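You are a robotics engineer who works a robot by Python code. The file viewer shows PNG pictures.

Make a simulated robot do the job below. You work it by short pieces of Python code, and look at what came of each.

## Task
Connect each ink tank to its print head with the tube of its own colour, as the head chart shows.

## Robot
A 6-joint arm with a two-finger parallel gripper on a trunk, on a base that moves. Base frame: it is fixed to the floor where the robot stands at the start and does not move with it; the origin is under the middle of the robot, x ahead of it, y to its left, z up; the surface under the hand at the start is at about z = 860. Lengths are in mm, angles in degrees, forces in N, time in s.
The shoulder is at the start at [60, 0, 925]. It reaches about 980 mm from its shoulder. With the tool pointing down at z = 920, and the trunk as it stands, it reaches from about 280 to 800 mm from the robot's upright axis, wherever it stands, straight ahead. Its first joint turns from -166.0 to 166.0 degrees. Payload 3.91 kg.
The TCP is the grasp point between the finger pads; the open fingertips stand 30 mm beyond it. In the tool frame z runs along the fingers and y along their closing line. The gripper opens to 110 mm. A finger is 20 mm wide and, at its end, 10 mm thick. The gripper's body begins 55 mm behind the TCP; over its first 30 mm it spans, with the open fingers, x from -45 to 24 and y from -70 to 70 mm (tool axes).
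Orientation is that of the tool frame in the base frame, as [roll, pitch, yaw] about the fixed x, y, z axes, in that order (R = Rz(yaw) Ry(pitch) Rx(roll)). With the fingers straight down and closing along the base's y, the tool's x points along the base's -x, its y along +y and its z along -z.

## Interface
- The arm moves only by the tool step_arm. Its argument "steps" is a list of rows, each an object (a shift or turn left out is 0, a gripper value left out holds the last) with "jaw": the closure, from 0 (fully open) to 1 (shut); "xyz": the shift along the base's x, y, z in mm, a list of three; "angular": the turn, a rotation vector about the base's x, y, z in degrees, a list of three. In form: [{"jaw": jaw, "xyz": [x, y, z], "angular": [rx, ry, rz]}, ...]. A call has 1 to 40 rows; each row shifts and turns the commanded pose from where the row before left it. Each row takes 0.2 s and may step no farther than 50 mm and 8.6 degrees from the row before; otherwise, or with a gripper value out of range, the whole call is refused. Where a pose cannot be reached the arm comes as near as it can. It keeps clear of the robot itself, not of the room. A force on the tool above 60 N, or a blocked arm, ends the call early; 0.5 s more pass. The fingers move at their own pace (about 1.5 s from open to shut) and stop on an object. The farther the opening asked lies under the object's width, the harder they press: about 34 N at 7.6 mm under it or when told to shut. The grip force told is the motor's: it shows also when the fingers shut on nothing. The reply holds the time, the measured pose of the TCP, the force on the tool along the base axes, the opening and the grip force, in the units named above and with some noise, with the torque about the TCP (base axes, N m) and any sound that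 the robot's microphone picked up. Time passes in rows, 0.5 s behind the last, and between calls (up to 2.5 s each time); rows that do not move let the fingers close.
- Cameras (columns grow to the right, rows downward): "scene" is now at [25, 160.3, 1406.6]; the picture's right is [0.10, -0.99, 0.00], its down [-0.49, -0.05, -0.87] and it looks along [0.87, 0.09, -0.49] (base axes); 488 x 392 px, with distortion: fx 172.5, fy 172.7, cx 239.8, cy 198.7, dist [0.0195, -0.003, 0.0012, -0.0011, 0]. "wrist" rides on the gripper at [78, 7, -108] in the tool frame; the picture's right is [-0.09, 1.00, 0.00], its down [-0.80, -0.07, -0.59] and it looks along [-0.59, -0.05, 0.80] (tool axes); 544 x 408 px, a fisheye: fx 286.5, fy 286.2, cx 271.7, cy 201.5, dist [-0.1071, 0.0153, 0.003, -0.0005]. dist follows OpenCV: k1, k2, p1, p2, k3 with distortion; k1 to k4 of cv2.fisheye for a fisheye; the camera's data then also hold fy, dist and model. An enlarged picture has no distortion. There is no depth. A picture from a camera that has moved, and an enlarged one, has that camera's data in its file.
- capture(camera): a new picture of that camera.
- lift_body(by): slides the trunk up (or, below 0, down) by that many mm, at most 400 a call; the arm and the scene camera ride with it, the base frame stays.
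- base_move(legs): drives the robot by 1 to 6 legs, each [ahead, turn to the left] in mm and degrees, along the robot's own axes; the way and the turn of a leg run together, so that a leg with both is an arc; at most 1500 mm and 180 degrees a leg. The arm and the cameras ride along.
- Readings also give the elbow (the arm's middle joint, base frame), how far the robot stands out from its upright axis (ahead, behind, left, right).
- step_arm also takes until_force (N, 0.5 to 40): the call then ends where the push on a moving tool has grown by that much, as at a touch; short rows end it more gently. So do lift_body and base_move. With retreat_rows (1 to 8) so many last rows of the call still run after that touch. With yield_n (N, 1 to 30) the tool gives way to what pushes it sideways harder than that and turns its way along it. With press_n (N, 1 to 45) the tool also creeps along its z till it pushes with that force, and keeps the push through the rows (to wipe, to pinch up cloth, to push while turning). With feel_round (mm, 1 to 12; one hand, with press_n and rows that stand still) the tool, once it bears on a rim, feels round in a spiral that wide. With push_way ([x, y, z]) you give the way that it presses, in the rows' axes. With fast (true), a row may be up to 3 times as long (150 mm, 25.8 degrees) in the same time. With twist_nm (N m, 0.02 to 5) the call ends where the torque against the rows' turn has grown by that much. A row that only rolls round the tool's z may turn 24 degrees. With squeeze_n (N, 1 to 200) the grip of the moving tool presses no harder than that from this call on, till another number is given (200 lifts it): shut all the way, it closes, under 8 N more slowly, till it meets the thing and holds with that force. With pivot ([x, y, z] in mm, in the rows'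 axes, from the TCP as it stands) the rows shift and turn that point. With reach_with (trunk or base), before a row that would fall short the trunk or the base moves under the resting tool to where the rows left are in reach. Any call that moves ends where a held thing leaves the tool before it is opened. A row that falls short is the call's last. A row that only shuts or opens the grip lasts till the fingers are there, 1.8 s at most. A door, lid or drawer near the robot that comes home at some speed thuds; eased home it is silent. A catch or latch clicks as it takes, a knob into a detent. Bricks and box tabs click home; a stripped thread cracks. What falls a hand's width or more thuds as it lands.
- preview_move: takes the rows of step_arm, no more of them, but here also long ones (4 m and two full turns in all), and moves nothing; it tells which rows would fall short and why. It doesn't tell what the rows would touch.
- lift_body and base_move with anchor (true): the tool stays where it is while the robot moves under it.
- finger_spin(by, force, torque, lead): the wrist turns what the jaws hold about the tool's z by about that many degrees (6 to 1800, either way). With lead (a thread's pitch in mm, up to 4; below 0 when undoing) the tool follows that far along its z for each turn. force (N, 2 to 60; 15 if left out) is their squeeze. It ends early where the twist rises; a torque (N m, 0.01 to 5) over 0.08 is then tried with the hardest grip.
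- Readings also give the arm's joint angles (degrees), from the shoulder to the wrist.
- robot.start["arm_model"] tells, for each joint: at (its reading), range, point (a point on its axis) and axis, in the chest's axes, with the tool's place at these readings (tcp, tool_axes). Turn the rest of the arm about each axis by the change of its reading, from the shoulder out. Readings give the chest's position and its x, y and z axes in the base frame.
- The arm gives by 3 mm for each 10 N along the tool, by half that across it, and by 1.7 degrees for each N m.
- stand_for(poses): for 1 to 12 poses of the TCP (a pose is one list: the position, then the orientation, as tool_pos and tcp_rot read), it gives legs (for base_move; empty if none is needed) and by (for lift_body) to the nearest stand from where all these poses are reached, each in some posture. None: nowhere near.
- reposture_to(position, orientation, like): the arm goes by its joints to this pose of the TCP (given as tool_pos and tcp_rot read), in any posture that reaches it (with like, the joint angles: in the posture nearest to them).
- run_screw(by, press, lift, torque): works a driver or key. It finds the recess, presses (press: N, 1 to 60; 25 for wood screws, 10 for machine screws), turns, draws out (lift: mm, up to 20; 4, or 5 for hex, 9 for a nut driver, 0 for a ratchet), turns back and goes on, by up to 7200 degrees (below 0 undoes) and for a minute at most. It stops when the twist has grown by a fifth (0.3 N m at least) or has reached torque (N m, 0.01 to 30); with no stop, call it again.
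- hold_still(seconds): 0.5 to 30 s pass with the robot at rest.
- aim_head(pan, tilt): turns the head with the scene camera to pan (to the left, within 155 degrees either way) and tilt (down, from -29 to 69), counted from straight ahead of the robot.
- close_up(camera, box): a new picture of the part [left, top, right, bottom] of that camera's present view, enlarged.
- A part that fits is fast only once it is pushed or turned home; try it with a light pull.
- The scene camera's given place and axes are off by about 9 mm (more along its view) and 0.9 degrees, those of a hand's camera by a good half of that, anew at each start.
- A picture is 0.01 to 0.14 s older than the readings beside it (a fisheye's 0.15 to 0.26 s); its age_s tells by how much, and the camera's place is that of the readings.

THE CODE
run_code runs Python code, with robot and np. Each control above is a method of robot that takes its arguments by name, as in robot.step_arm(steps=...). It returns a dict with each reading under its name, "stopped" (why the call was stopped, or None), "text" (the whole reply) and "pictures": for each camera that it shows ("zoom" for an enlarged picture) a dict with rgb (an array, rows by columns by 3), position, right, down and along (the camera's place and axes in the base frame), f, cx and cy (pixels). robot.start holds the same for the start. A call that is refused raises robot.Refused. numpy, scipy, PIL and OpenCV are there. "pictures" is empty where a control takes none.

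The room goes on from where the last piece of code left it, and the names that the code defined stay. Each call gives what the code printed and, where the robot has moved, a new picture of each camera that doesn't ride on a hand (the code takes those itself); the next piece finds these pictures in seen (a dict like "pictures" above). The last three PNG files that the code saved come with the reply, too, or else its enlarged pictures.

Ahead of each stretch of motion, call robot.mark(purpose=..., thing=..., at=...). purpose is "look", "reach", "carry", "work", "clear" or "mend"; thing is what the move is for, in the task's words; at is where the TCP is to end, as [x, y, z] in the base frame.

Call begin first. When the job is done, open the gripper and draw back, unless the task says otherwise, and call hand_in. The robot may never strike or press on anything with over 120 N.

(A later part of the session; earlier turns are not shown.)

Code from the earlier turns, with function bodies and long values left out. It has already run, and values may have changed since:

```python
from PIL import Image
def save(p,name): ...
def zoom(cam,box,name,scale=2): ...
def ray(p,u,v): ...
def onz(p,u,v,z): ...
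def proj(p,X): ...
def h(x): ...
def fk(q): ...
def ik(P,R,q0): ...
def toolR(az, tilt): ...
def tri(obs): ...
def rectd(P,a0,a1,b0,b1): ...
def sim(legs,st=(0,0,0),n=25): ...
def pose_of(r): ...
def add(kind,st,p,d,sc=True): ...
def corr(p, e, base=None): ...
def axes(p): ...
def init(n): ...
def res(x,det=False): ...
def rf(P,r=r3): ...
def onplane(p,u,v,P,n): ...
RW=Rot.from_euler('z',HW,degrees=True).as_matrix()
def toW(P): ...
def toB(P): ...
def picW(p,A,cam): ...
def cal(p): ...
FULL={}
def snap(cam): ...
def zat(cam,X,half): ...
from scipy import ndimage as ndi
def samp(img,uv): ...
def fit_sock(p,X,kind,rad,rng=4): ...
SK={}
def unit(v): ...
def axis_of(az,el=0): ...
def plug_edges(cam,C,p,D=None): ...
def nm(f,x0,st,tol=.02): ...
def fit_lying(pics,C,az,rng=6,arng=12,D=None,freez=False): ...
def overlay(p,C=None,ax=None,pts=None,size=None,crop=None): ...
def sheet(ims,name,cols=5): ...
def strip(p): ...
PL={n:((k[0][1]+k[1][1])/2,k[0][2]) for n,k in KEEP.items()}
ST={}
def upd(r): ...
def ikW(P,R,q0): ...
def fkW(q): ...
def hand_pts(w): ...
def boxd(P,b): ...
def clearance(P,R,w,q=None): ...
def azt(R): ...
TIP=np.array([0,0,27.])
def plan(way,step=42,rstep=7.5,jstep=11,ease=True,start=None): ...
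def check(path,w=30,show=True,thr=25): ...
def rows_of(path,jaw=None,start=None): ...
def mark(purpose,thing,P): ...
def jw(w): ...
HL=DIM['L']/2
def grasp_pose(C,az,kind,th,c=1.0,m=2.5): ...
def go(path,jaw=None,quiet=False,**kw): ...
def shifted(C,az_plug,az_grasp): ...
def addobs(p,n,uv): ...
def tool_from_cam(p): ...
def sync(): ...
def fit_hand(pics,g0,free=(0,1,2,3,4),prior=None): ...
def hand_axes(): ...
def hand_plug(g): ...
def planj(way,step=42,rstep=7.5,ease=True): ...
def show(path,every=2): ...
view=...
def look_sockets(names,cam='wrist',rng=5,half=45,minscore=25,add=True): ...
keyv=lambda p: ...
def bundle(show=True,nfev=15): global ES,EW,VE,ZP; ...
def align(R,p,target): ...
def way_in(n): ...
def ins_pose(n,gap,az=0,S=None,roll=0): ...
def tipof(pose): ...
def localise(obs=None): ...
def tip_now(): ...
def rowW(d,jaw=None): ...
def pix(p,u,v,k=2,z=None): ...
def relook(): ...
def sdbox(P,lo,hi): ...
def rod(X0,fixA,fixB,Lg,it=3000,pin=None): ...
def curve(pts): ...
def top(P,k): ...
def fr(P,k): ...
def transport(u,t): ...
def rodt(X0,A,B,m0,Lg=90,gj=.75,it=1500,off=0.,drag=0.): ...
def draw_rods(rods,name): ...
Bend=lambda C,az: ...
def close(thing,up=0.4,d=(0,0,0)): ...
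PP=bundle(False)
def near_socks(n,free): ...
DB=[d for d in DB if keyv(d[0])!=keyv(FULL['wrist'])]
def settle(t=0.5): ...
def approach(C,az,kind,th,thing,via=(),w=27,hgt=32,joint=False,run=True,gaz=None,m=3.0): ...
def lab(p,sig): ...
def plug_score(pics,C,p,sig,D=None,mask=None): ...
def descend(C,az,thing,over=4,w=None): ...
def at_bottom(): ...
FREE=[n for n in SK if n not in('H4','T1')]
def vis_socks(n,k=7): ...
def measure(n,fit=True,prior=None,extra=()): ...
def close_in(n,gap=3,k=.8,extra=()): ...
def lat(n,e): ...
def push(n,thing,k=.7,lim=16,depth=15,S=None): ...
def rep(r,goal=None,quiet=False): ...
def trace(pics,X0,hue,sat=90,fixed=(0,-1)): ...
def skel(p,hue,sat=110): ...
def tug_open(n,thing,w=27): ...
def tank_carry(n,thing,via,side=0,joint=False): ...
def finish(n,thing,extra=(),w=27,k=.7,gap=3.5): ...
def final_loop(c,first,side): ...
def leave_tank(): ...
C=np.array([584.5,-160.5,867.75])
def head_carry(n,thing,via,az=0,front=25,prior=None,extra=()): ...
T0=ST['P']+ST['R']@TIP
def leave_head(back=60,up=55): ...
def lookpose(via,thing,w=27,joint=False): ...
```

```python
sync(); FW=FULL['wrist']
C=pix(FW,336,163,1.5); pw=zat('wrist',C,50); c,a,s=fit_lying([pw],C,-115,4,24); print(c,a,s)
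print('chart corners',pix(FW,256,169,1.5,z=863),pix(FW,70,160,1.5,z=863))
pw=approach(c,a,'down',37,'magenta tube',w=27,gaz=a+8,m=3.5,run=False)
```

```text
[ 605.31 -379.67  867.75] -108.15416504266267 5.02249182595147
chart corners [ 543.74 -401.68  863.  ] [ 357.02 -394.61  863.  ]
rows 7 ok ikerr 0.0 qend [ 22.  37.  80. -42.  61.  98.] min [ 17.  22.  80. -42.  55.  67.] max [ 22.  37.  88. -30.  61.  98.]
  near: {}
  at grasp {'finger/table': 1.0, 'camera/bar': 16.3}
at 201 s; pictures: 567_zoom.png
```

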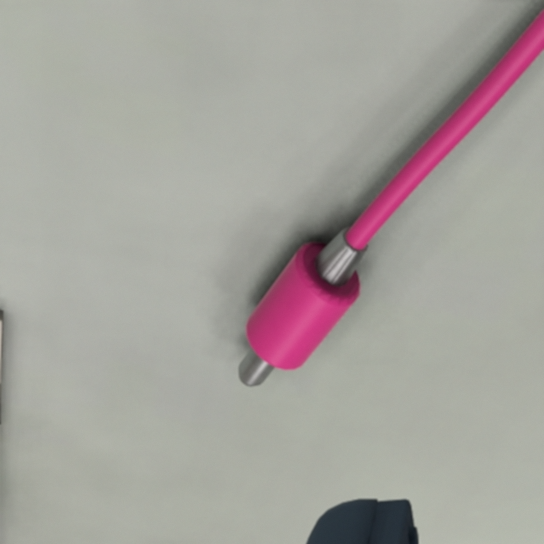

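```python
pw=approach(c,a,'down',37,'magenta tube',w=27,gaz=a+6,m=3.5)
import shutil; shutil.copy('a.png','c.png')
if np.linalg.norm(ST['C']-c)<6:
    r=descend(ST['C'],ST['az'],'magenta tube'); g0=at_bottom(); close('magenta tube',up=0.2)
    T0=ST['P']+ST['R']@TIP
    e=tank_carry('T3','magenta tube',[(T0+[3,14,50],-100,37),((610,-110,1065),-55,37)],side=-1)
```

```text
rows 7 ok ikerr 0.0 qend [ 22.  38.  79. -42.  63.  99.] min [ 17.  22.  79. -42.  55.  67.] max [ 22.  38.  88. -30.  63.  99.]
  near: {}
  at grasp {'finger/table': 1.0, 'camera/bar': 11.2}
t 202.5 P [ 608.3 -365.5  921. ] az/tilt [-102.2   36.9] F [-0.  -0.2  0. ] w 27.2 gf 0 err [-0.9 -2.1 -2.4]
plug [ 604.16 -381.4   867.75] -108.1 moved [-1.16 -1.74  0.  ] score 4.99
['a touch in row 6; it went on from row 10'] [ 0.1 -0.8 -1.3]
lowest corner 861.1 pos err [0.47 1.09 0.73]
plug in hand: along 0.4 up 0.7 y -1.0 az -108.2 score 4.69
t 207.3 P [ 609.3 -365.1  891.5] az/tilt [-102.2   36.9] F [0.6 0.5 0. ] w 13.3 gf 34
rows 20 ok ikerr 0.0 qend [-15.  34.  71. -13.  40.  22.] min [-17.   8.  71. -42.  38.  22.] max [ 22.  39.  98. -13.  64. 100.]
  near: {'finger/table': 16.1, 'camera/bar': 22.0}
t 212.0 P [ 789.2  149.7 1013.1] az/tilt [-0.4 37.1] F [ 0.1  0.9 -0.1] w 13.3 gf 34 err [ 2.2 -0.6  0.2]
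T5 [0.  2.1 0.9] 42 11.28  | T6 [0.  2.9 1. ] 47 11.27  | T7 [0.  3.6 1. ] 44 11.26  | 
g [ 0.88  0.48  0.01  0.58 -0.42] 3.82
localised by [-1.01 -0.95 -0.42] [ 0.06 -0.17  0.02]
tip - socket [-10.61   0.81   0.97]
at 212 s; pictures: scene, c.png, a.png, b.png
```

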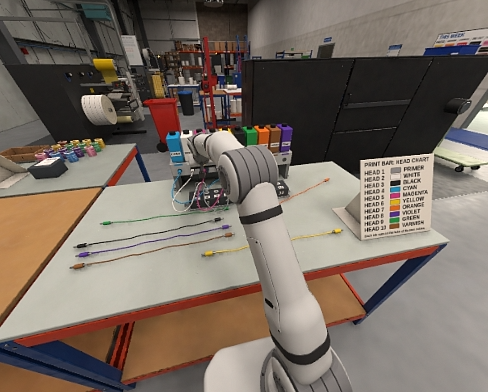

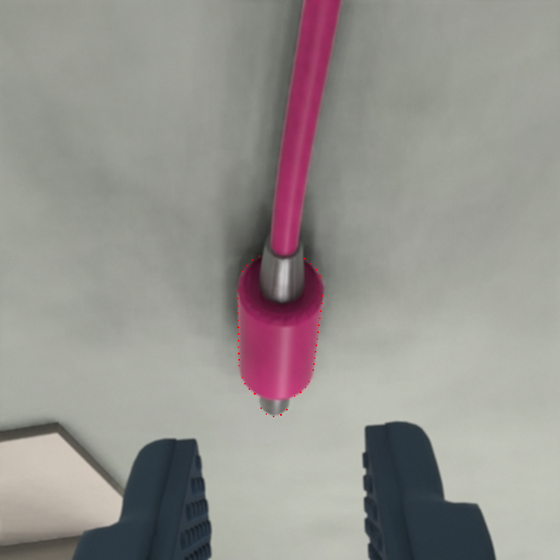

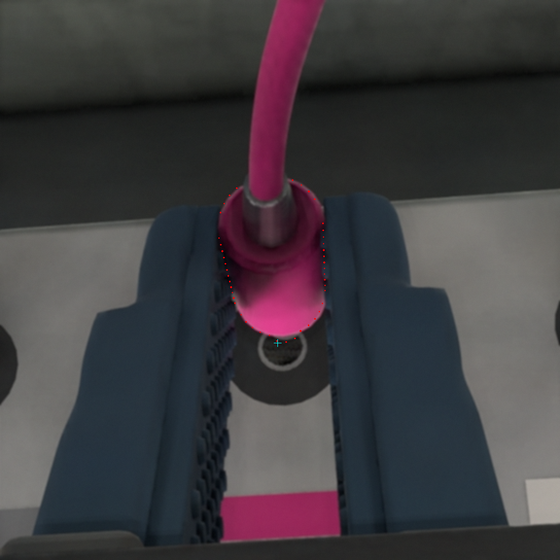

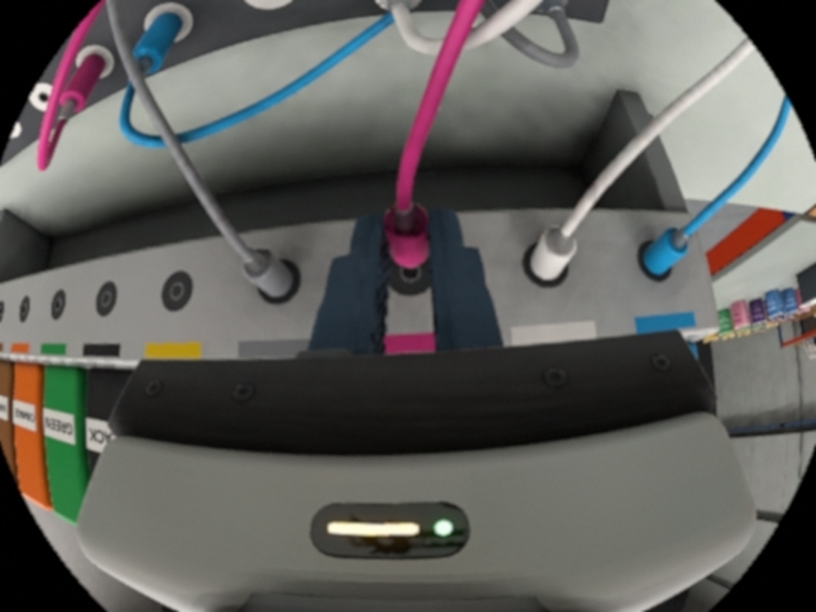

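```python
def fit_target(p,n,rng=3):
    """half-hidden tank socket: visible arcs of the dark disc and of the bright inner ring"""
    c=cal(p); g=ndi.gaussian_filter(p['rgb'].astype(float).mean(2),0.9); X=SK[n]
    e1,e2=np.array([0,0,1.]),np.array([0,1.,0])
    U=lambda lim:(lambda a:np.outer(np.cos(a),e1)+np.outer(np.sin(a),e2))(np.radians(np.linspace(-lim,lim,25)))
    U1,U2=U(38),U(80)
    def sc(x):
        Q=X+x[0]*e1+x[1]*e2; s=lambda UU,r:samp(g,proj(c,Q+UU*r))
        return -(np.mean(np.clip(s(U1,11.4+.3)-s(U1,11.4-.3),0,40))+np.mean(np.clip(s(U2,4.0)-(s(U2,3.2)+s(U2,4.8))/2,0,40))*1.5)
    b=min((sc([i,j]),i,j) for i in np.arange(-rng,rng+.1,.4) for j in np.arange(-rng,rng+.1,.4)); x,s=nm(sc,b[1:],[.2,.2],.01)
    Q=X+x[0]*e1+x[1]*e2; return Q,proj(c,Q)[0],s
def measure(n,fit=True,prior=None,extra=()):
    look_sockets(list(dict.fromkeys(vis_socks(n)+list(extra))),half=30,rng=4)
    Ct=ST['P']+ST['R']@[0,0,27]; pw=zat('wrist',Ct+way_in(n)*10,42); mk=SK[n]
    if n[0]=='T':
        Q,uv,s=fit_target(pw,n); print('target',np.round(Q-SK[n],1),round(s)); mk=Q
        if s>30: addobs(pw,n,uv)
    if fit:
        g,s,(Cw,pw_)=fit_hand([pw],ST['g'],prior=prior or [1.5,.6,.5,2,2]); print('g',g,round(s,2)); ST['g']=g
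    C,p=hand_plug(ST['g']); overlay(pw,ST['P']+ST['R']@C,ST['R']@p,pts=[mk],size=480).save('a.png')
    localise(); e=tip_now()-SK[n]; print('tip - socket',e); return e
DB=[d for d in DB if keyv(d[0])!=keyv(FULL['wrist'])]
sync(); e=measure('T3',fit=False); shutil.copy('a.png','b.png')
ok=finish('T3','magenta tube into the magenta tank')
```

```text
T5 [0.  2.1 0.9] 42 11.28  | T6 [0.  2.9 1. ] 43 11.27  | T7 [0.  3.6 1. ] 43 11.26  | 
target [0.  0.8 0.9] 100
localised by [-1.48 -0.69 -0.23] [ 0.06 -0.11  0.02]
tip - socket [-11.09   1.12   1.17]
T5 [ 0.  -0.9  1.1] 46 11.33  | T6 [ 0.  -0.6  1.1] 44 11.33  | T7 [ 0.  -0.1  1.3] 45 11.34  | 
target [ 0.  -1.8  0.9] 100
localised by [-0.96  1.7  -0.42] [0.07 0.01 0.09]
tip - socket [-3.44 -0.04  0.32]
t 216.8 P [ 814.4  149.8 1013.6] az/tilt [ 0.6 36.3] F [-5.5  0.3  0.7] w 13.3 gf 34 err [-7.4 -0.2  0.7] STOPPED: stopped in row 11: the force on the tool changed by as much as was asked; the commanded po {'heard': 'snap'}
F [-5.5  0.3  0.7] heard snap stopped in row 11: t
tip - socket [14.77  0.06  2.41]
pull 4.7 N heard None tip - socket [15.01 -1.97  1.85]
at 218 s; pictures: scene, b.png, a.png, c.png
```

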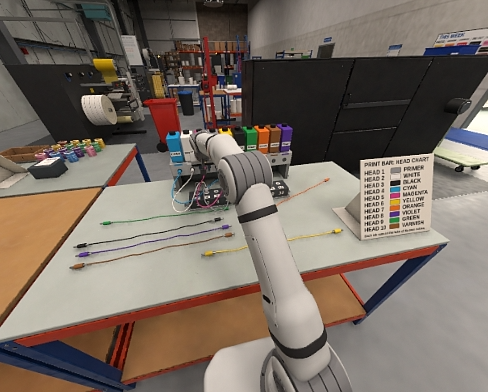

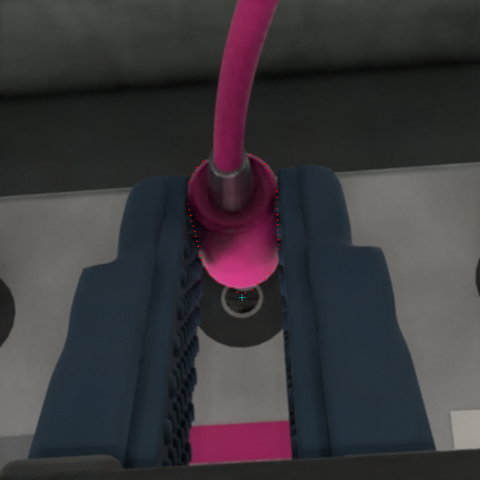

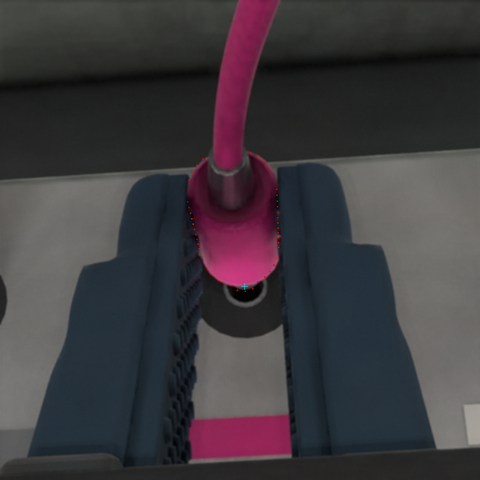

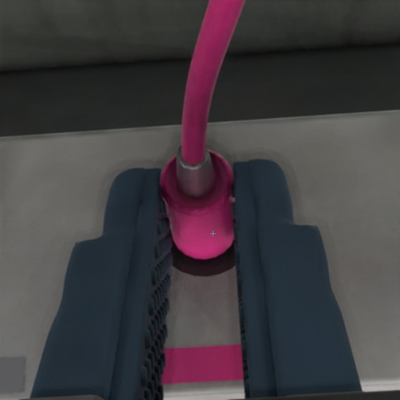

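```python
print('width',ST['w']); snap('scene'); FS=FULL['scene']
ims=[]
for n,az in dict(grL=88,bkL=92,viL=92,brL=92).items():
    C=PP[n].copy(); C[2]=867.75; ps=zat('scene',C,80); c,a,s=fit_lying([ps],C,az,4,12); PL[n]=(c,a); print(n,c,round(a,1),round(s,2)); ims.append(overlay(ps,c,axis_of(a),size=250,crop=40))
sheet(ims,'a.png')
c,a=PL['grL']
for kind,th,ga in(('up',45,a),('up',45,a-12),('up',45,a-22),('down',40,a),('down',40,a-15)):
    G=grasp_pose(c,ga,kind,th); R=toolR(*G[1:]); q,e=ikW(G[0]-R@TIP,R,[-40,55,0,55,40,50,100 if kind=='up' else -80]); print(kind,round(ga),q,round(e,1))
```

```text
width 27.6
grL [668.15 590.16 867.75] 87.3 4.94
bkL [557.06 633.98 867.75] 92.7 4.2
viL [511.86 606.95 867.75] 92.1 5.52
brL [465.15 601.25 867.75] 92.1 4.34
up 87 [-36.6   60.95   0.    42.91  43.65  53.44 108.63] 0.0
up 75 [-38.52  55.4    0.    53.93  41.91  40.36 116.96] 0.0
up 65 [-40.48  52.52   0.    59.59  36.49  31.1  128.82] 0.0
down 87 [-37.48  63.28   0.    36.2   35.87  58.17 -64.03] 0.0
down 72 [-39.72  56.32   0.    50.04  31.29  43.1  -50.82] 0.0
at 218 s; pictures: a.png
```

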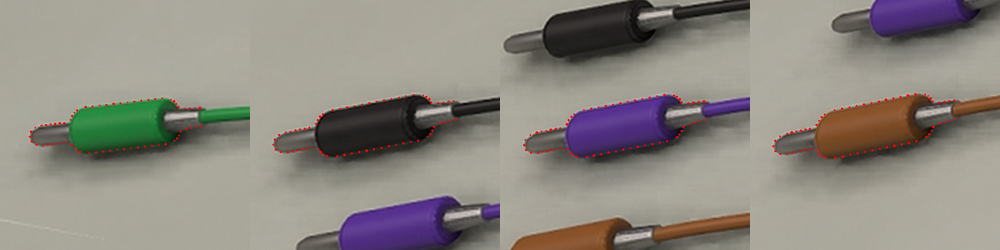

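```python
c,a=PL['grL']
pw=approach(c,a,'up',45,'green tube',via=leave_tank()+[((690,400,1050),)],w=28,gaz=a-7,m=5,joint=True)
```

```text
rows 21 ok ikerr 0.0 qend [-37.  56.  48.  41.  48. 116.] min [-37.  28.  48. -12.  43.  19.] max [-15.  56.  67.  41.  52. 116.]
  near: {'finger/rack': 15.6}
  at grasp {'finger/table': 1.0}
t 223.2 P [665.  570.7 921. ] az/tilt [-100.  -45.] F [0.3 0.1 0.1] w 27.6 gf 0 err [-0.1  0.7 -0.7]
plug [671.29 590.42 867.75] 87.6 moved [3.15 0.26 0.  ] score 3.89
at 224 s; pictures: scene, a.png
```

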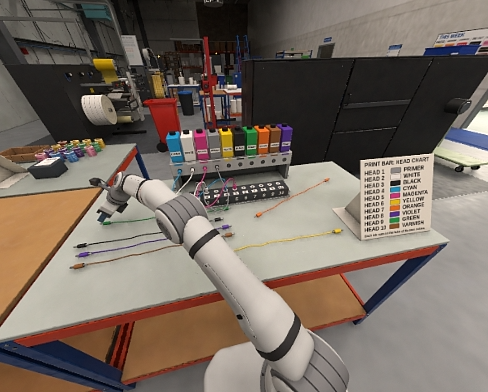

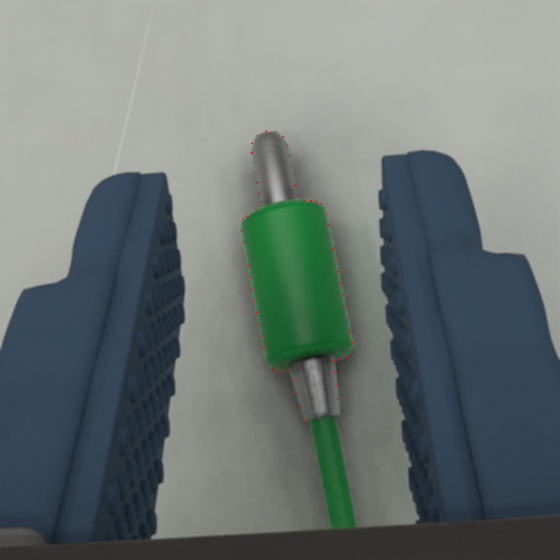

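```python
r=descend(ST['C'],ST['az'],'green tube'); g0=at_bottom(); close('green tube',up=0.2)
T0=ST['P']+ST['R']@TIP
path=planj([(T0+[-3,-3,60],-102,-44),((620,560,1100),),((570,510,1300),50,48),((510,440,1385),42,46)],step=34); ok,m=check(path,14); show(path,3)
if ok and 12<ST['w']<15:
    mark('carry','green tube',ins_pose('H9',-15)[0]); go(path+[path[-1]]); settle(); snap('scene'); v1=view([20,20,300,260],'b.png',1.6)
    Image.fromarray(FULL['wrist']['rgb']).save('a.png')
```

```text
['a touch in row 7; it went on from row 10'] [-0.8 -0.1  0.6]
lowest corner 860.8 pos err [-2.17  0.47  0.41]
plug in hand: along 2.1 up 0.7 y 0.3 az 87.8 score 3.96
t 228.0 P [666.7 571.1 889.5] az/tilt [-99.5 -44.9] F [ 1.3 -0.5  0.4] w 13.1 gf 34
Traceback (most recent call last):
  File "code83", line 4, in <module>
    path=planj([(T0+[-3,-3,60],-102,-44),((620,560,1100),),((570,510,1300),50,48),((510,440,1385),42,46)],step=34); ok,m=check(path,14); show(path,3)
  File "code25", line 12, in planj
    if not sols: raise ValueError('no posture for %s'%(w,))
                 ^^^^^^^^^^^^^^^^^^^^^^^^^^^^^^^^^^^^^^^^^^
ValueError: no posture for ((510, 440, 1385), 42, 46)
at 228 s; pictures: scene, a.png
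```

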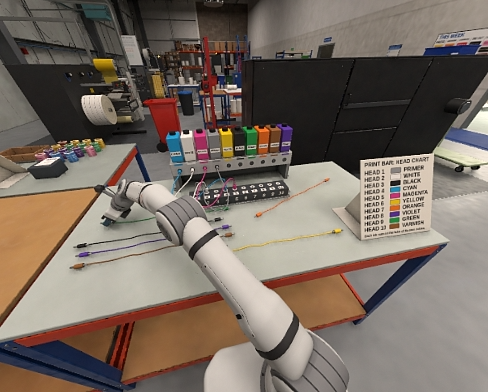

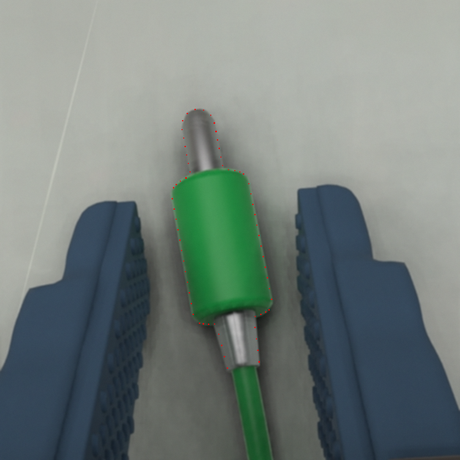

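```python
path=planj([(T0+[-3,-3,60],-102,-44),((615,555,1090),),((565,500,1280),50,52),((495,425,1380),42,55)],step=34); ok,m=check(path,14); show(path,3)
pv=robot.preview_move(steps=rows_of(path))['text']; print(pv)
if ok and 12<ST['w']<15 and 'every row' in pv:
    mark('carry','green tube',ins_pose('H9',-15)[0]); go(path+[path[-1]]); settle(); snap('scene'); v1=view([20,20,300,260],'b.png',1.6)
    Image.fromarray(FULL['wrist']['rgb']).save('a.png')
```

```text
rows 30 ok ikerr 0.0 qend [-47.  10.  54.  -4.  62.   4.] min [-47.  10.  47.  -4.  47.  -8.] max [-38.  57.  54.  42.  62. 121.]
  near: {'finger/table': 15.1}
[665. 585. 943.] z [ 0.15  0.67 -0.72] plug [ 0.19  0.98 -0.02]
[648. 575. 996.] z [ 0.19  0.65 -0.73] plug [-0.05  0.99 -0.09]
[ 633.  567. 1036.] z [ 0.22  0.64 -0.74] plug [-0.26  0.94 -0.22]
[ 618.  557. 1078.] z [ 0.26  0.63 -0.73] plug [-0.4   0.82 -0.4 ]
[ 607.  548. 1124.] z [ 0.31  0.63 -0.71] plug [-0.44  0.67 -0.6 ]
[ 599.  539. 1162.] z [ 0.36  0.62 -0.7 ] plug [-0.39  0.48 -0.79]
[ 590.  529. 1201.] z [ 0.41  0.62 -0.67] plug [-0.23  0.29 -0.93]
[ 575.  511. 1255.] z [ 0.48  0.61 -0.63] plug [ 0.01  0.12 -0.99]
[ 533.  467. 1335.] z [ 0.56  0.58 -0.59] plug [ 0.15  0.08 -0.99]
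[ 495.  425. 1380.] z [ 0.61  0.55 -0.57] plug [ 0.13  0.12 -0.98]
every row is in reach
t 234.5 P [ 478.8  410.2 1395.9] az/tilt [41.8 54.6] F [ 0.   0.5 -1.1] w 13.1 gf 34 err [0.3 0.1 0.4]
at 235 s; pictures: scene, b.png, a.png
```

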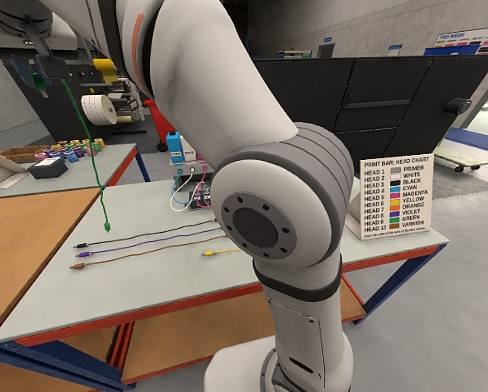

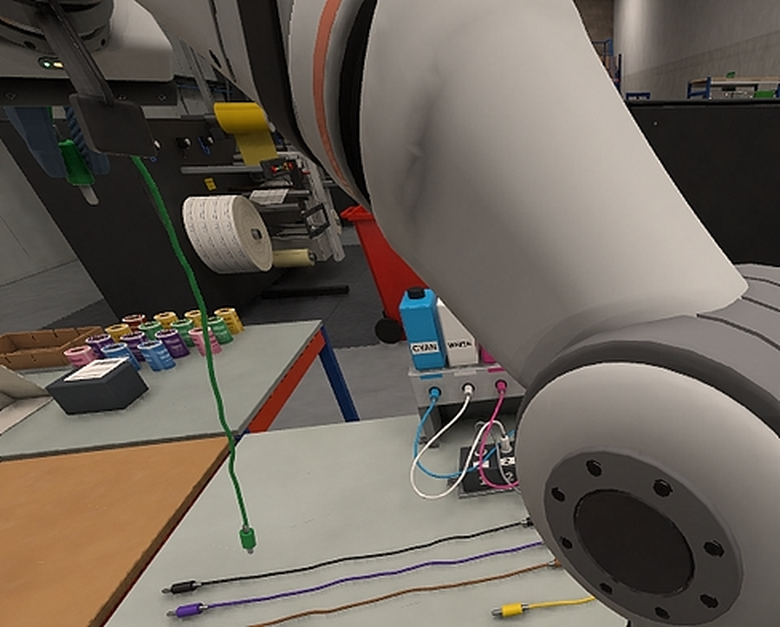

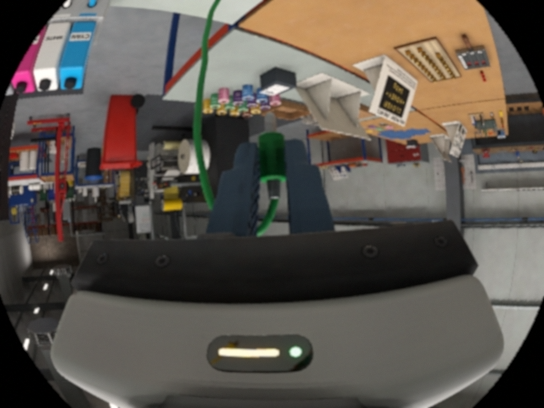

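```python
def head_carry(n,thing,via,az=0,front=25,prior=None,extra=(),step=40):
    pre=ins_pose(n,14,az=az); T=tipof(pre); tl=90-ST['th']
    path=planj(list(via)+[(T+[0,0,45]-front*axis_of(az),az,tl-2),(T,pre[1])],step=step); ok,m=check(path,14); show(path,4)
    if ok and 12<ST['w']<15 and min(m.values())>3:
        mark('carry',thing,ins_pose(n,-15,az=az)[0]); go(path+[path[-1]]); settle()
        e=measure(n,extra=[n]+list(extra),prior=prior); Image.fromarray(FULL['wrist']['rgb']).resize((816,612),Image.LANCZOS).save('b.png'); return e
e=head_carry('H9','green tube',[((475,230,1395),22,46),((455,45,1380),3,42),((452,20,1290),0,42),((468,-80,1170),0,42),((590,-150,1055),0,43)],az=0,step=32)
```

```text
rows 34 ok ikerr 0.0 qend [ 17.  23.  98.  40.  20. -51.] min [-46. -21.  53.  -8.  20. -51.] max [ 21.  23. 112.  40.  80.  10.]
  near: {}
[ 490.  388. 1386.] z [ 0.62  0.49 -0.61] plug [ 0.1   0.08 -0.99]
[ 477.  258. 1394.] z [ 0.66  0.31 -0.69] plug [ 0.03  0.01 -1.  ]
[ 475.  128. 1394.] z [ 0.68  0.14 -0.72] plug [-0.01 -0.   -1.  ]
[ 445.   31. 1345.] z [ 0.67  0.02 -0.74] plug [-0.05 -0.   -1.  ]
[ 461.  -12. 1229.] z [ 0.63 -0.01 -0.78] plug [-0.1  -0.   -0.99]
[ 492.  -92. 1170.] z [ 0.72  0.   -0.7 ] plug [ 0.01 -0.02 -1.  ]
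[ 573. -139. 1089.] z [ 0.71  0.   -0.71] plug [ 0.   -0.01 -1.  ]
[ 666. -164. 1026.] z [ 0.68  0.   -0.73] plug [-0.03  0.   -1.  ]
[ 729. -165.  957.] z [ 0.71 -0.   -0.71] plug [-0. -0. -1.]
t 242.5 P [ 709.8 -167.4  976.2] az/tilt [ 0.1 45.3] F [ 0.   0.  -0.5] w 13.1 gf 34 err [ 0.1 -1.9 -0.3]
H9 [ 1.6 -1.8  0. ] 53 11.6  | H8 [ 1.6 -1.2  0. ] 73 11.63  | H10 [ 1.7 -2.3  0. ] 73 11.63  | H7 [ 1.4 -0.8  0. ] 76 11.62  | H6 [ 1.3 -0.4  0. ] 86 11.62  | T7 [ 0.  -1.7  0.6] 29 11.38  | T10 [ 0.  -1.7  0.8] 29 11.42  | 
g [ 2.97  0.32  0.14 -0.17  0.  ] 3.22
localised by [-0.01  1.58 -1.01] [-0.12  0.04  0.07]
tip - socket [ 0.72 -1.43 12.06]
at 243 s; pictures: scene, a.png, b.png
```

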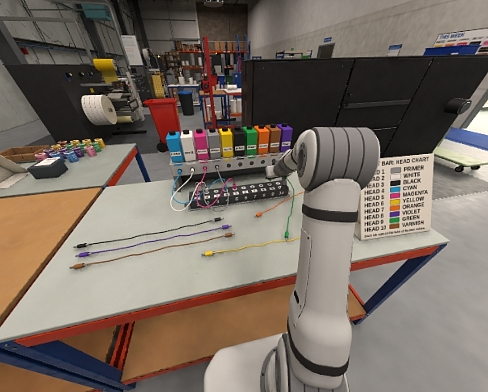

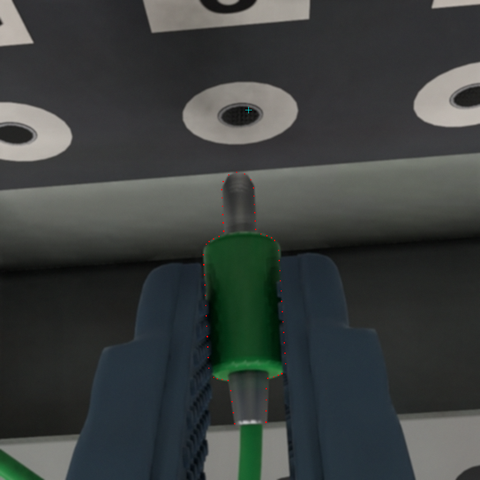

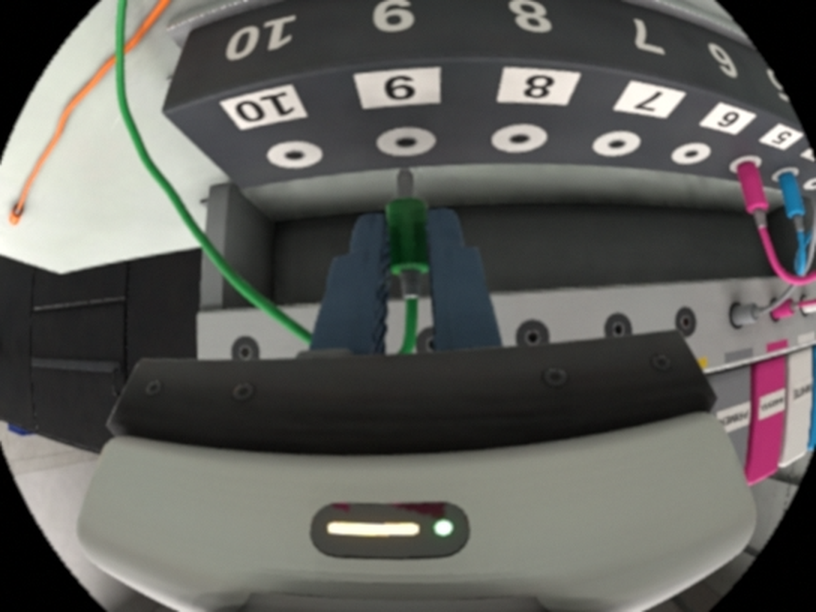

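```python
ok=finish('H9','green tube into head 9',extra=['H9'],w=25); print('width',ST['w'])
snap('scene'); C=pix(FULL['scene'],287,235,1); ps=zat('scene',C,150); c,a,s=fit_lying([ps],C,160,8,24); print(c,a,s); overlay(ps,c,axis_of(a)).save('b.png')
```

```text
H9 [-0.3  0.3  0. ] 45 11.5  | H8 [-0.4  0.4  0. ] 71 11.51  | H10 [-0.3  0.2  0. ] 70 11.52  | H7 [-0.5  0.3  0. ] 75 11.49  | H6 [-0.5  0.2  0. ] 84 11.5  | 
localised by [ 0.36 -0.33 -0.02] [-0.01  0.    0.03]
tip - socket [-0.73  0.62  3.96]
t 247.7 P [ 709.9 -167.5  947.8] az/tilt [ 0. 45.] F [-2.8 -1.4  2.8] w 13.1 gf 34 err [ 0.4 -2.   7.9] STOPPED: stopped in row 12: the force on the tool changed by as much as was asked; the commanded po {'heard': 'snap'}
F [-2.8 -1.4  2.8] heard snap stopped in row 12: t
tip - socket [ -0.75  -0.46 -14.77]
pull 2.6 N heard None tip - socket [ -1.42  -2.   -13.85]
width 25.2
[ 434.34 -133.29  867.75] 151.1675721482668 5.110373626662115
at 249 s; pictures: scene, a.png, c.png, b.png
```

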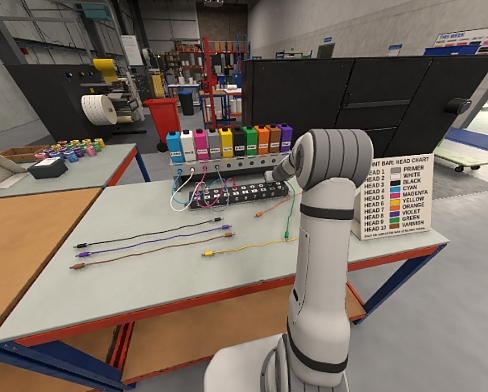

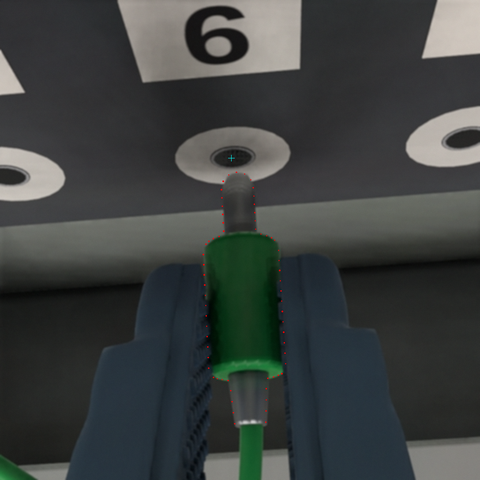

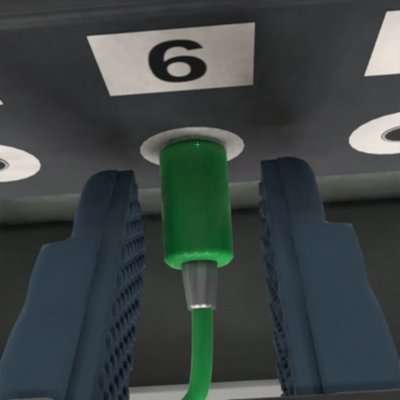

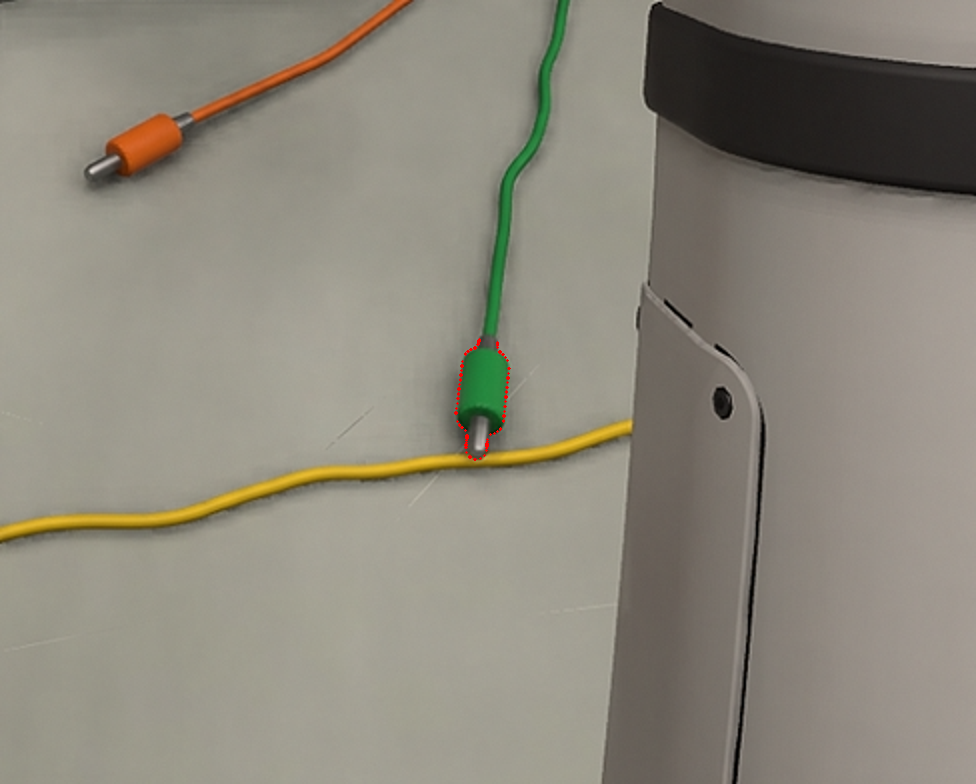

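```python
for th in (34,38):
  for ga in (120,128,135,143,151):
    G=grasp_pose(shifted(c,a,ga),ga,'down',th); R=toolR(*G[1:]); q,e=ikW(G[0]-R@TIP,R,[25,30,0,90,20,95,-150]); q2,e=ikW(G[0]+[0,0,32]-R@TIP,R,q); print(th,ga,q,q2[5:],round(e,1))
```

```text
34 120 [  27.97   23.99    0.    106.8    17.07   79.67 -156.59] [  83.85 -155.31] 0.0
34 128 [  26.22   24.96    0.    105.2    13.75   81.55 -161.06] [  85.74 -160.03] 0.0
34 135 [  24.62   25.65    0.    104.05   10.82   82.87 -165.05] [  87.08 -164.25] 0.0
34 143 [  22.76   26.23    0.    103.07    7.44   84.02 -169.69] [  88.23 -169.14] 0.0
34 151 [  20.86   26.61    0.    102.44    4.04   84.74 -174.39] [  88.97 -174.09] 0.0
38 120 [  28.72   26.03    0.    105.11   18.26   83.2  -157.47] [  87.25 -156.14] 0.0
38 128 [  26.81   27.07    0.    103.34   14.71   85.2  -161.71] [  89.28 -160.64] 0.0
38 135 [  25.09   27.81    0.    102.08   11.57   86.63 -165.53] [  90.72 -164.69] 0.0
38 143 [  23.08   28.44    0.    101.      7.96   87.86 -170.  ] [  91.97 -169.43] 0.0
38 151 [  21.03   28.84    0.    100.31    4.33   88.64 -174.56] [  92.76 -174.24] 0.0
at 249 s; pictures: none, as the robot has not moved
```

```python
pw=approach(c,a,'down',37,'green tube',via=leave_head()+[((540,-150,1020),)],w=31,gaz=135,m=3.5,joint=True)
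```

```text
rows 24 ok ikerr 0.0 qend [  25.   25.  101.   11.   90. -165.] min [  17.    5.  101.   11.   18. -165.] max [ 25.  25. 105.  46.  90. -44.]
  near: {'finger/bar': 14.6}
  at grasp {'finger/table': 1.0}
t 254.9 P [ 445.2 -145.   920.7] az/tilt [135.   36.8] F [ 0.6 -0.1 -0.3] w 31.3 gf 0 err [-1.5 -0.7 -2.7]
plug [ 436.78 -134.15  867.75] 151.2 moved [ 2.44 -0.85  0.  ] score 4.39
at 255 s; pictures: scene, a.png
```

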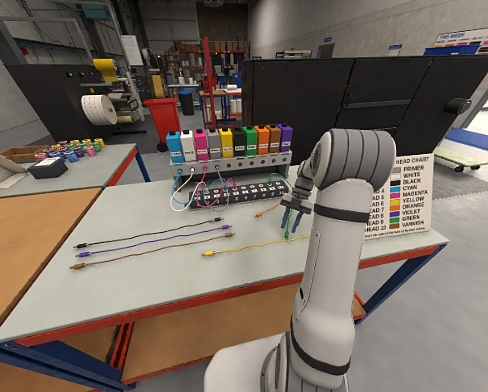

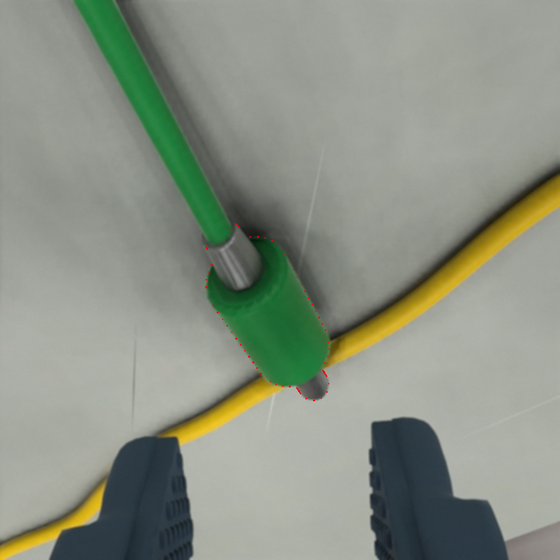

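```python
r=descend(ST['C'],ST['az'],'green tube',w=28); g0=at_bottom(); close('green tube',up=0.2); shutil.copy('a.png','c.png')
T0=ST['P']+ST['R']@TIP
e=tank_carry('T7','green tube',[(T0+[8,-3,55],132,37),((560,-70,1040),70,37)],side=1)
```

```text
['a touch in row 6; it went on from row 10'] [ 0.  -0.3  0.8]
lowest corner 860.5 pos err [0.89 1.24 0.05]
plug in hand: along 0.6 up 0.7 y 1.2 az 151.3 score 4.56
t 259.5 P [ 449.2 -146.9  892.3] az/tilt [135.3  37.1] F [ 0.5 -0.1 -0.2] w 13.5 gf 34
rows 23 ok ikerr 0.0 qend [  8.  32.  74.   9.  37. -14.] min [   8.   12.   74.    9.   36. -165.] max [ 26.  32. 100.  39.  97. -14.]
  near: {'finger/table': 18.0}
t 264.7 P [ 787.1  -97.9 1010. ] az/tilt [-0.2 37.1] F [-0.3  0.1 -0.1] w 13.5 gf 34 err [ 0.9 -0.2 -2.9]
T6 [ 0.  -1.4  0.3] 44 11.35  | T9 [ 0.  -0.5  0.7] 48 11.34  | T5 [ 0.  -1.6  0.2] 47 11.34  | T10 [ 0.  -0.1  0.8] 48 11.34  | H10 [ 1.1 -1.8  0. ] 70 11.56  | 
target [ 0.  -1.3  0.4] 100
g [ 0.72  0.24  0.29 -0.25 -0.25] 3.62
localised by [-0.81  1.22 -0.15] [-0.   -0.03  0.11]
tip - socket [-12.85   0.29  -3.06]
at 265 s; pictures: scene, c.png, a.png, b.png
```

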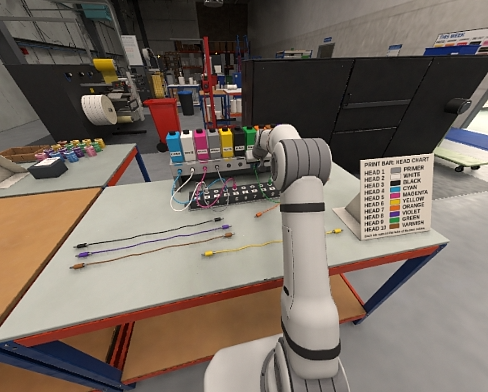

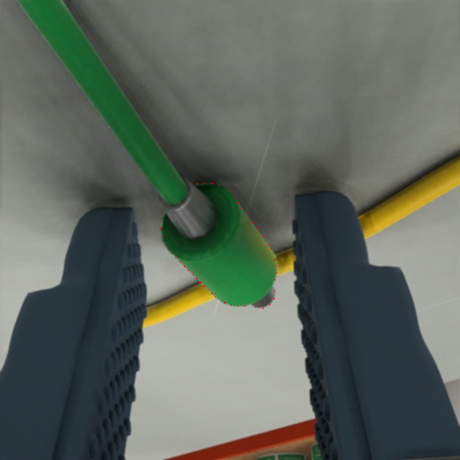

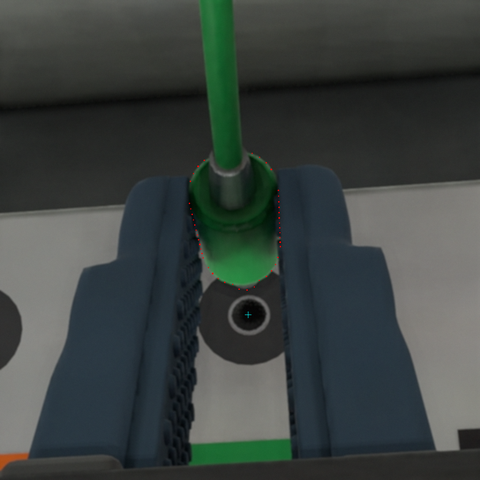

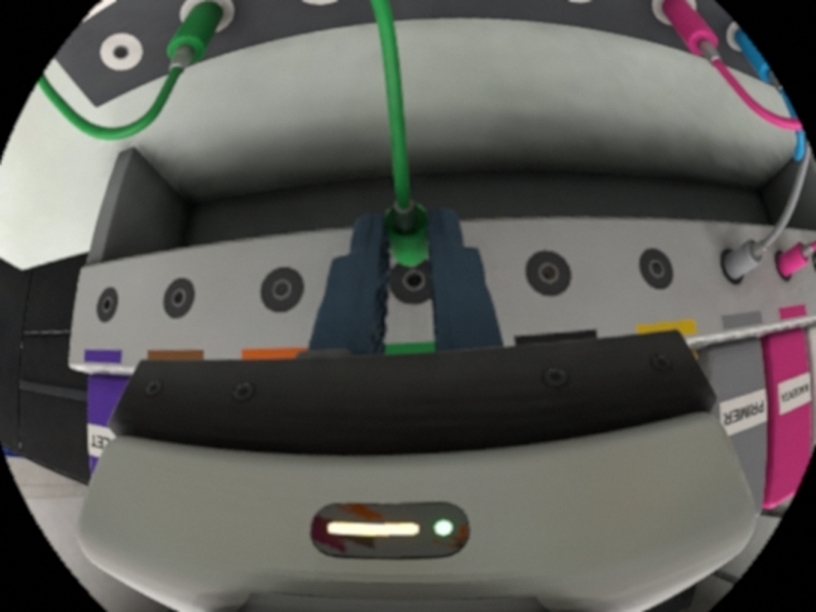

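```python
if finish('T7','green tube into the green tank',k=.85) and ST['w']>22:
    lookpose(leave_tank()+[((600,-80,1060),-45,-10)],'orange tube')
    v1=view([160,120,340,265],'a.png')
```

```text
T8 [ 0.  -1.2  0.2] 46 11.42  | T6 [ 0.  -1.1  0.2] 47 11.38  | T9 [ 0.  -1.4  0.3] 45 11.43  | T5 [ 0.  -1.1  0.1] 49 11.37  | T10 [ 0.  -1.6  0.3] 53 11.44  | 
target [ 0.  -1.2  0.2] 100
localised by [ 0.17  1.03 -0.25] [0.02 0.09 0.03]
tip - socket [-4.22  0.77 -0.61]
t 269.2 P [ 811.1  -98.9 1014.4] az/tilt [ 0.4 36.4] F [-4.  -0.7  0.5] w 13.5 gf 34 err [-9.9 -1.   1.5] STOPPED: stopped in row 11: the force on the tool changed by as much as was asked; the commanded po {'heard': 'snap'}
F [-4.  -0.7  0.5] heard snap stopped in row 11: t
tip - socket [12.29 -0.05  1.13]
pull 1.7 N heard None tip - socket [12.01 -2.62  1.13]
CAME OUT
at 270 s; pictures: scene, a.png
```

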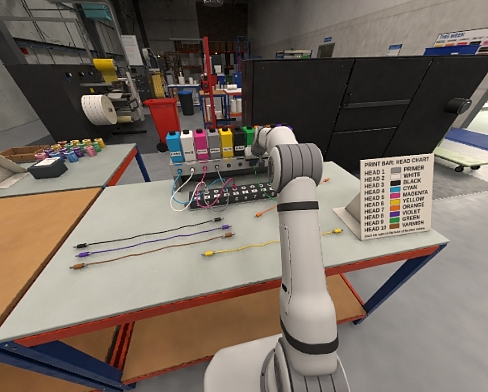

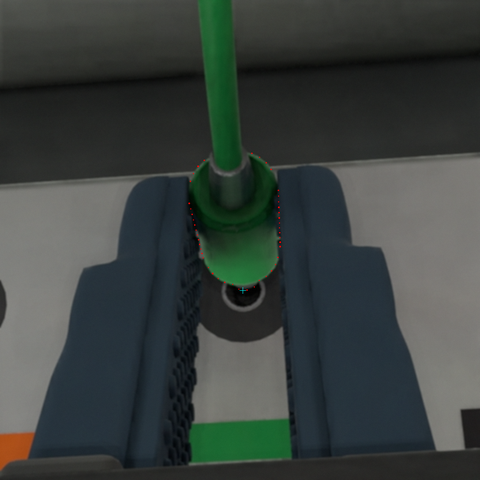

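```python
settle(); snap('scene'); look_sockets(['T5','T6','T8','T9','T10'],half=30,rng=4)
Ct=ST['P']+ST['R']@[0,0,27]; pw=zat('wrist',Ct,30); ps=zat('scene',SK['T7'],70)
for a0 in (0.7,3):
    g,s,_=fit_hand([pw],[a0,0.3,0.2,0,0],prior=[4,1.5,.5,3,2]); print(g,s)
Cs=SK['T7']-[HL,0,0]
sheet([overlay(pw,size=560),overlay(ps,Cs,np.array([1.,0,0]),size=700)],'a.png')
localise(); print(tip_now()-SK['T7'],ST['F'])
```

```text
T5 [ 0.  -3.1 -0. ] 44 11.34  | T6 [ 0.  -2.9  0.1] 41 11.38  | T8 [ 0.  -2.8  0.3] 43 11.4  | T9 [ 0.  -2.7  0.4] 46 11.41  | T10 [ 0.  -2.7  0.5] 53 11.39  | 
[ 1.26  0.29  0.32  0.42 -0.61] 3.7373289981910602
[ 1.96 -0.06  0.27  0.77 -0.73] 3.7270228671537686
localised by [-0.25  2.71 -0.07] [0.03 0.08 0.09]
[11.74  0.21  1.01] [ 1.32 -0.93 -1.3 ]
at 271 s; pictures: scene, a.png
```

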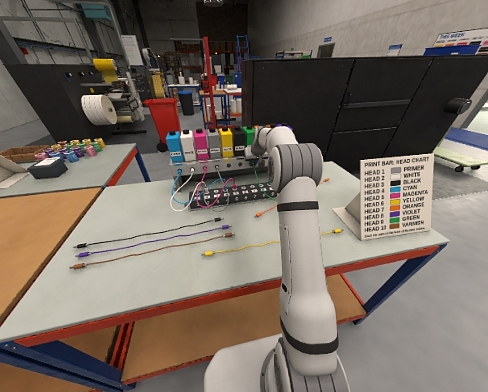

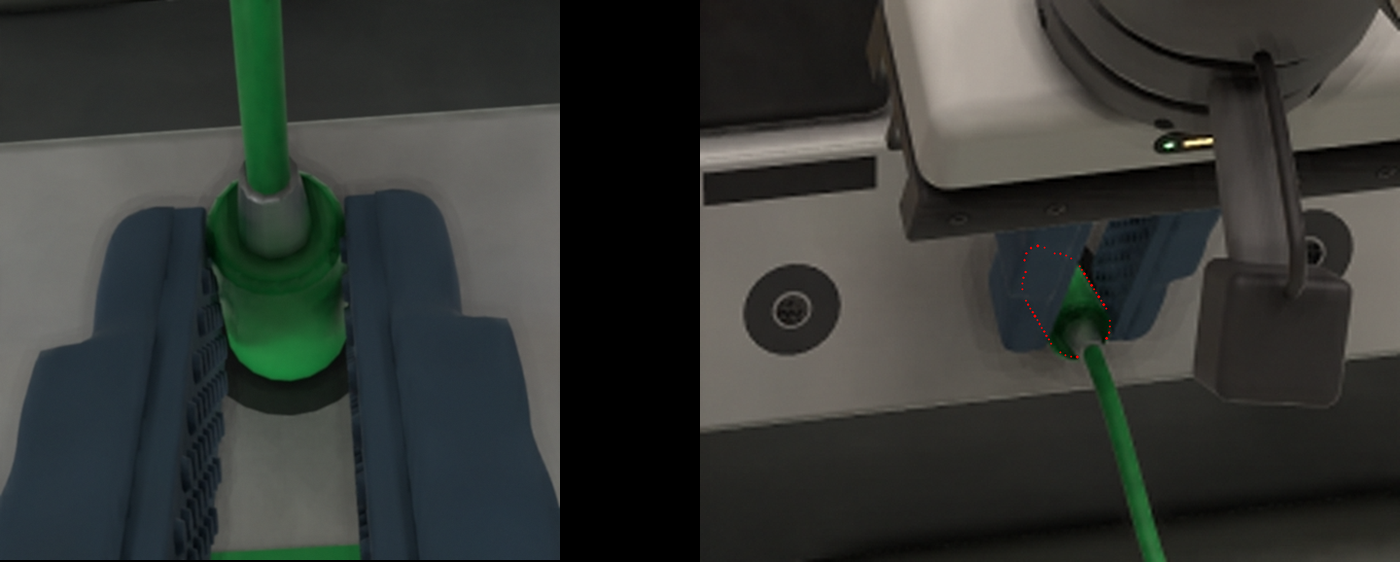

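```python
mark('clear','green tube',ST['P']+[-50,0,40]); r=robot.step_arm(steps=[rowW([0.6,0,0],jaw=jw(27)),{'jaw':jw(27)}]); upd(r); sync(); FREE.remove('T7'); print(ST['w'])
def tug_open(n,thing,w=27):
    d=way_in(n); f=max(0,-ST['F']@d); back=(f+3.5)/1.7 if n[0]=='H' else (f/3+2.2); d0=(tip_now()-SK[n])@d
    mark('work',thing,ST['P']); r=robot.step_arm(steps=[rowW(-d*back),{},{},{}]); upd(r); Fm=RW.T@r['mean force']; sync()
    d1=(tip_now()-SK[n])@d; print('pull %.1f N'%(Fm@d),'heard',r.get('heard'),'depth %.1f -> %.1f'%(d0,d1))
    if d1<11 or d0-d1>2.5 or r.get('heard'): print('CHECK'); return False
    mark('clear',thing,ST['P']+[-50,0,40]); r=robot.step_arm(steps=[rowW(d*1.2,jaw=jw(w)),{'jaw':jw(w)}]); upd(r); sync()
    Ct=ST['P']+ST['R']@[0,0,27]; overlay(zat('wrist',Ct,40),pts=[SK[n]],size=360).save('c.png')
    if n in FREE: FREE.remove(n)
    return ST['w']>w-4
if ST['w']>22:
    lookpose(leave_tank()+[((600,-80,1060),-45,-10)],'orange tube')
    v1=view([160,120,340,265],'a.png')
```

```text
27.5
rows 13 ok ikerr 0.0 qend [10. 25. 67.  6. 95. 34.] min [  6.  22.  67.  -3.  40. -13.] max [10. 34. 74.  8. 95. 34.]
  near: {'finger/rack': 18.1}
t 274.7 P [ 603.   -84.2 1088.7] az/tilt [-44.7 -10. ] F [ 0.3 -0.1  0.5] w 27.5 gf 0 err [-0.3 -0.9  2.1]
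at 275 s; pictures: scene, b.png, a.png
```

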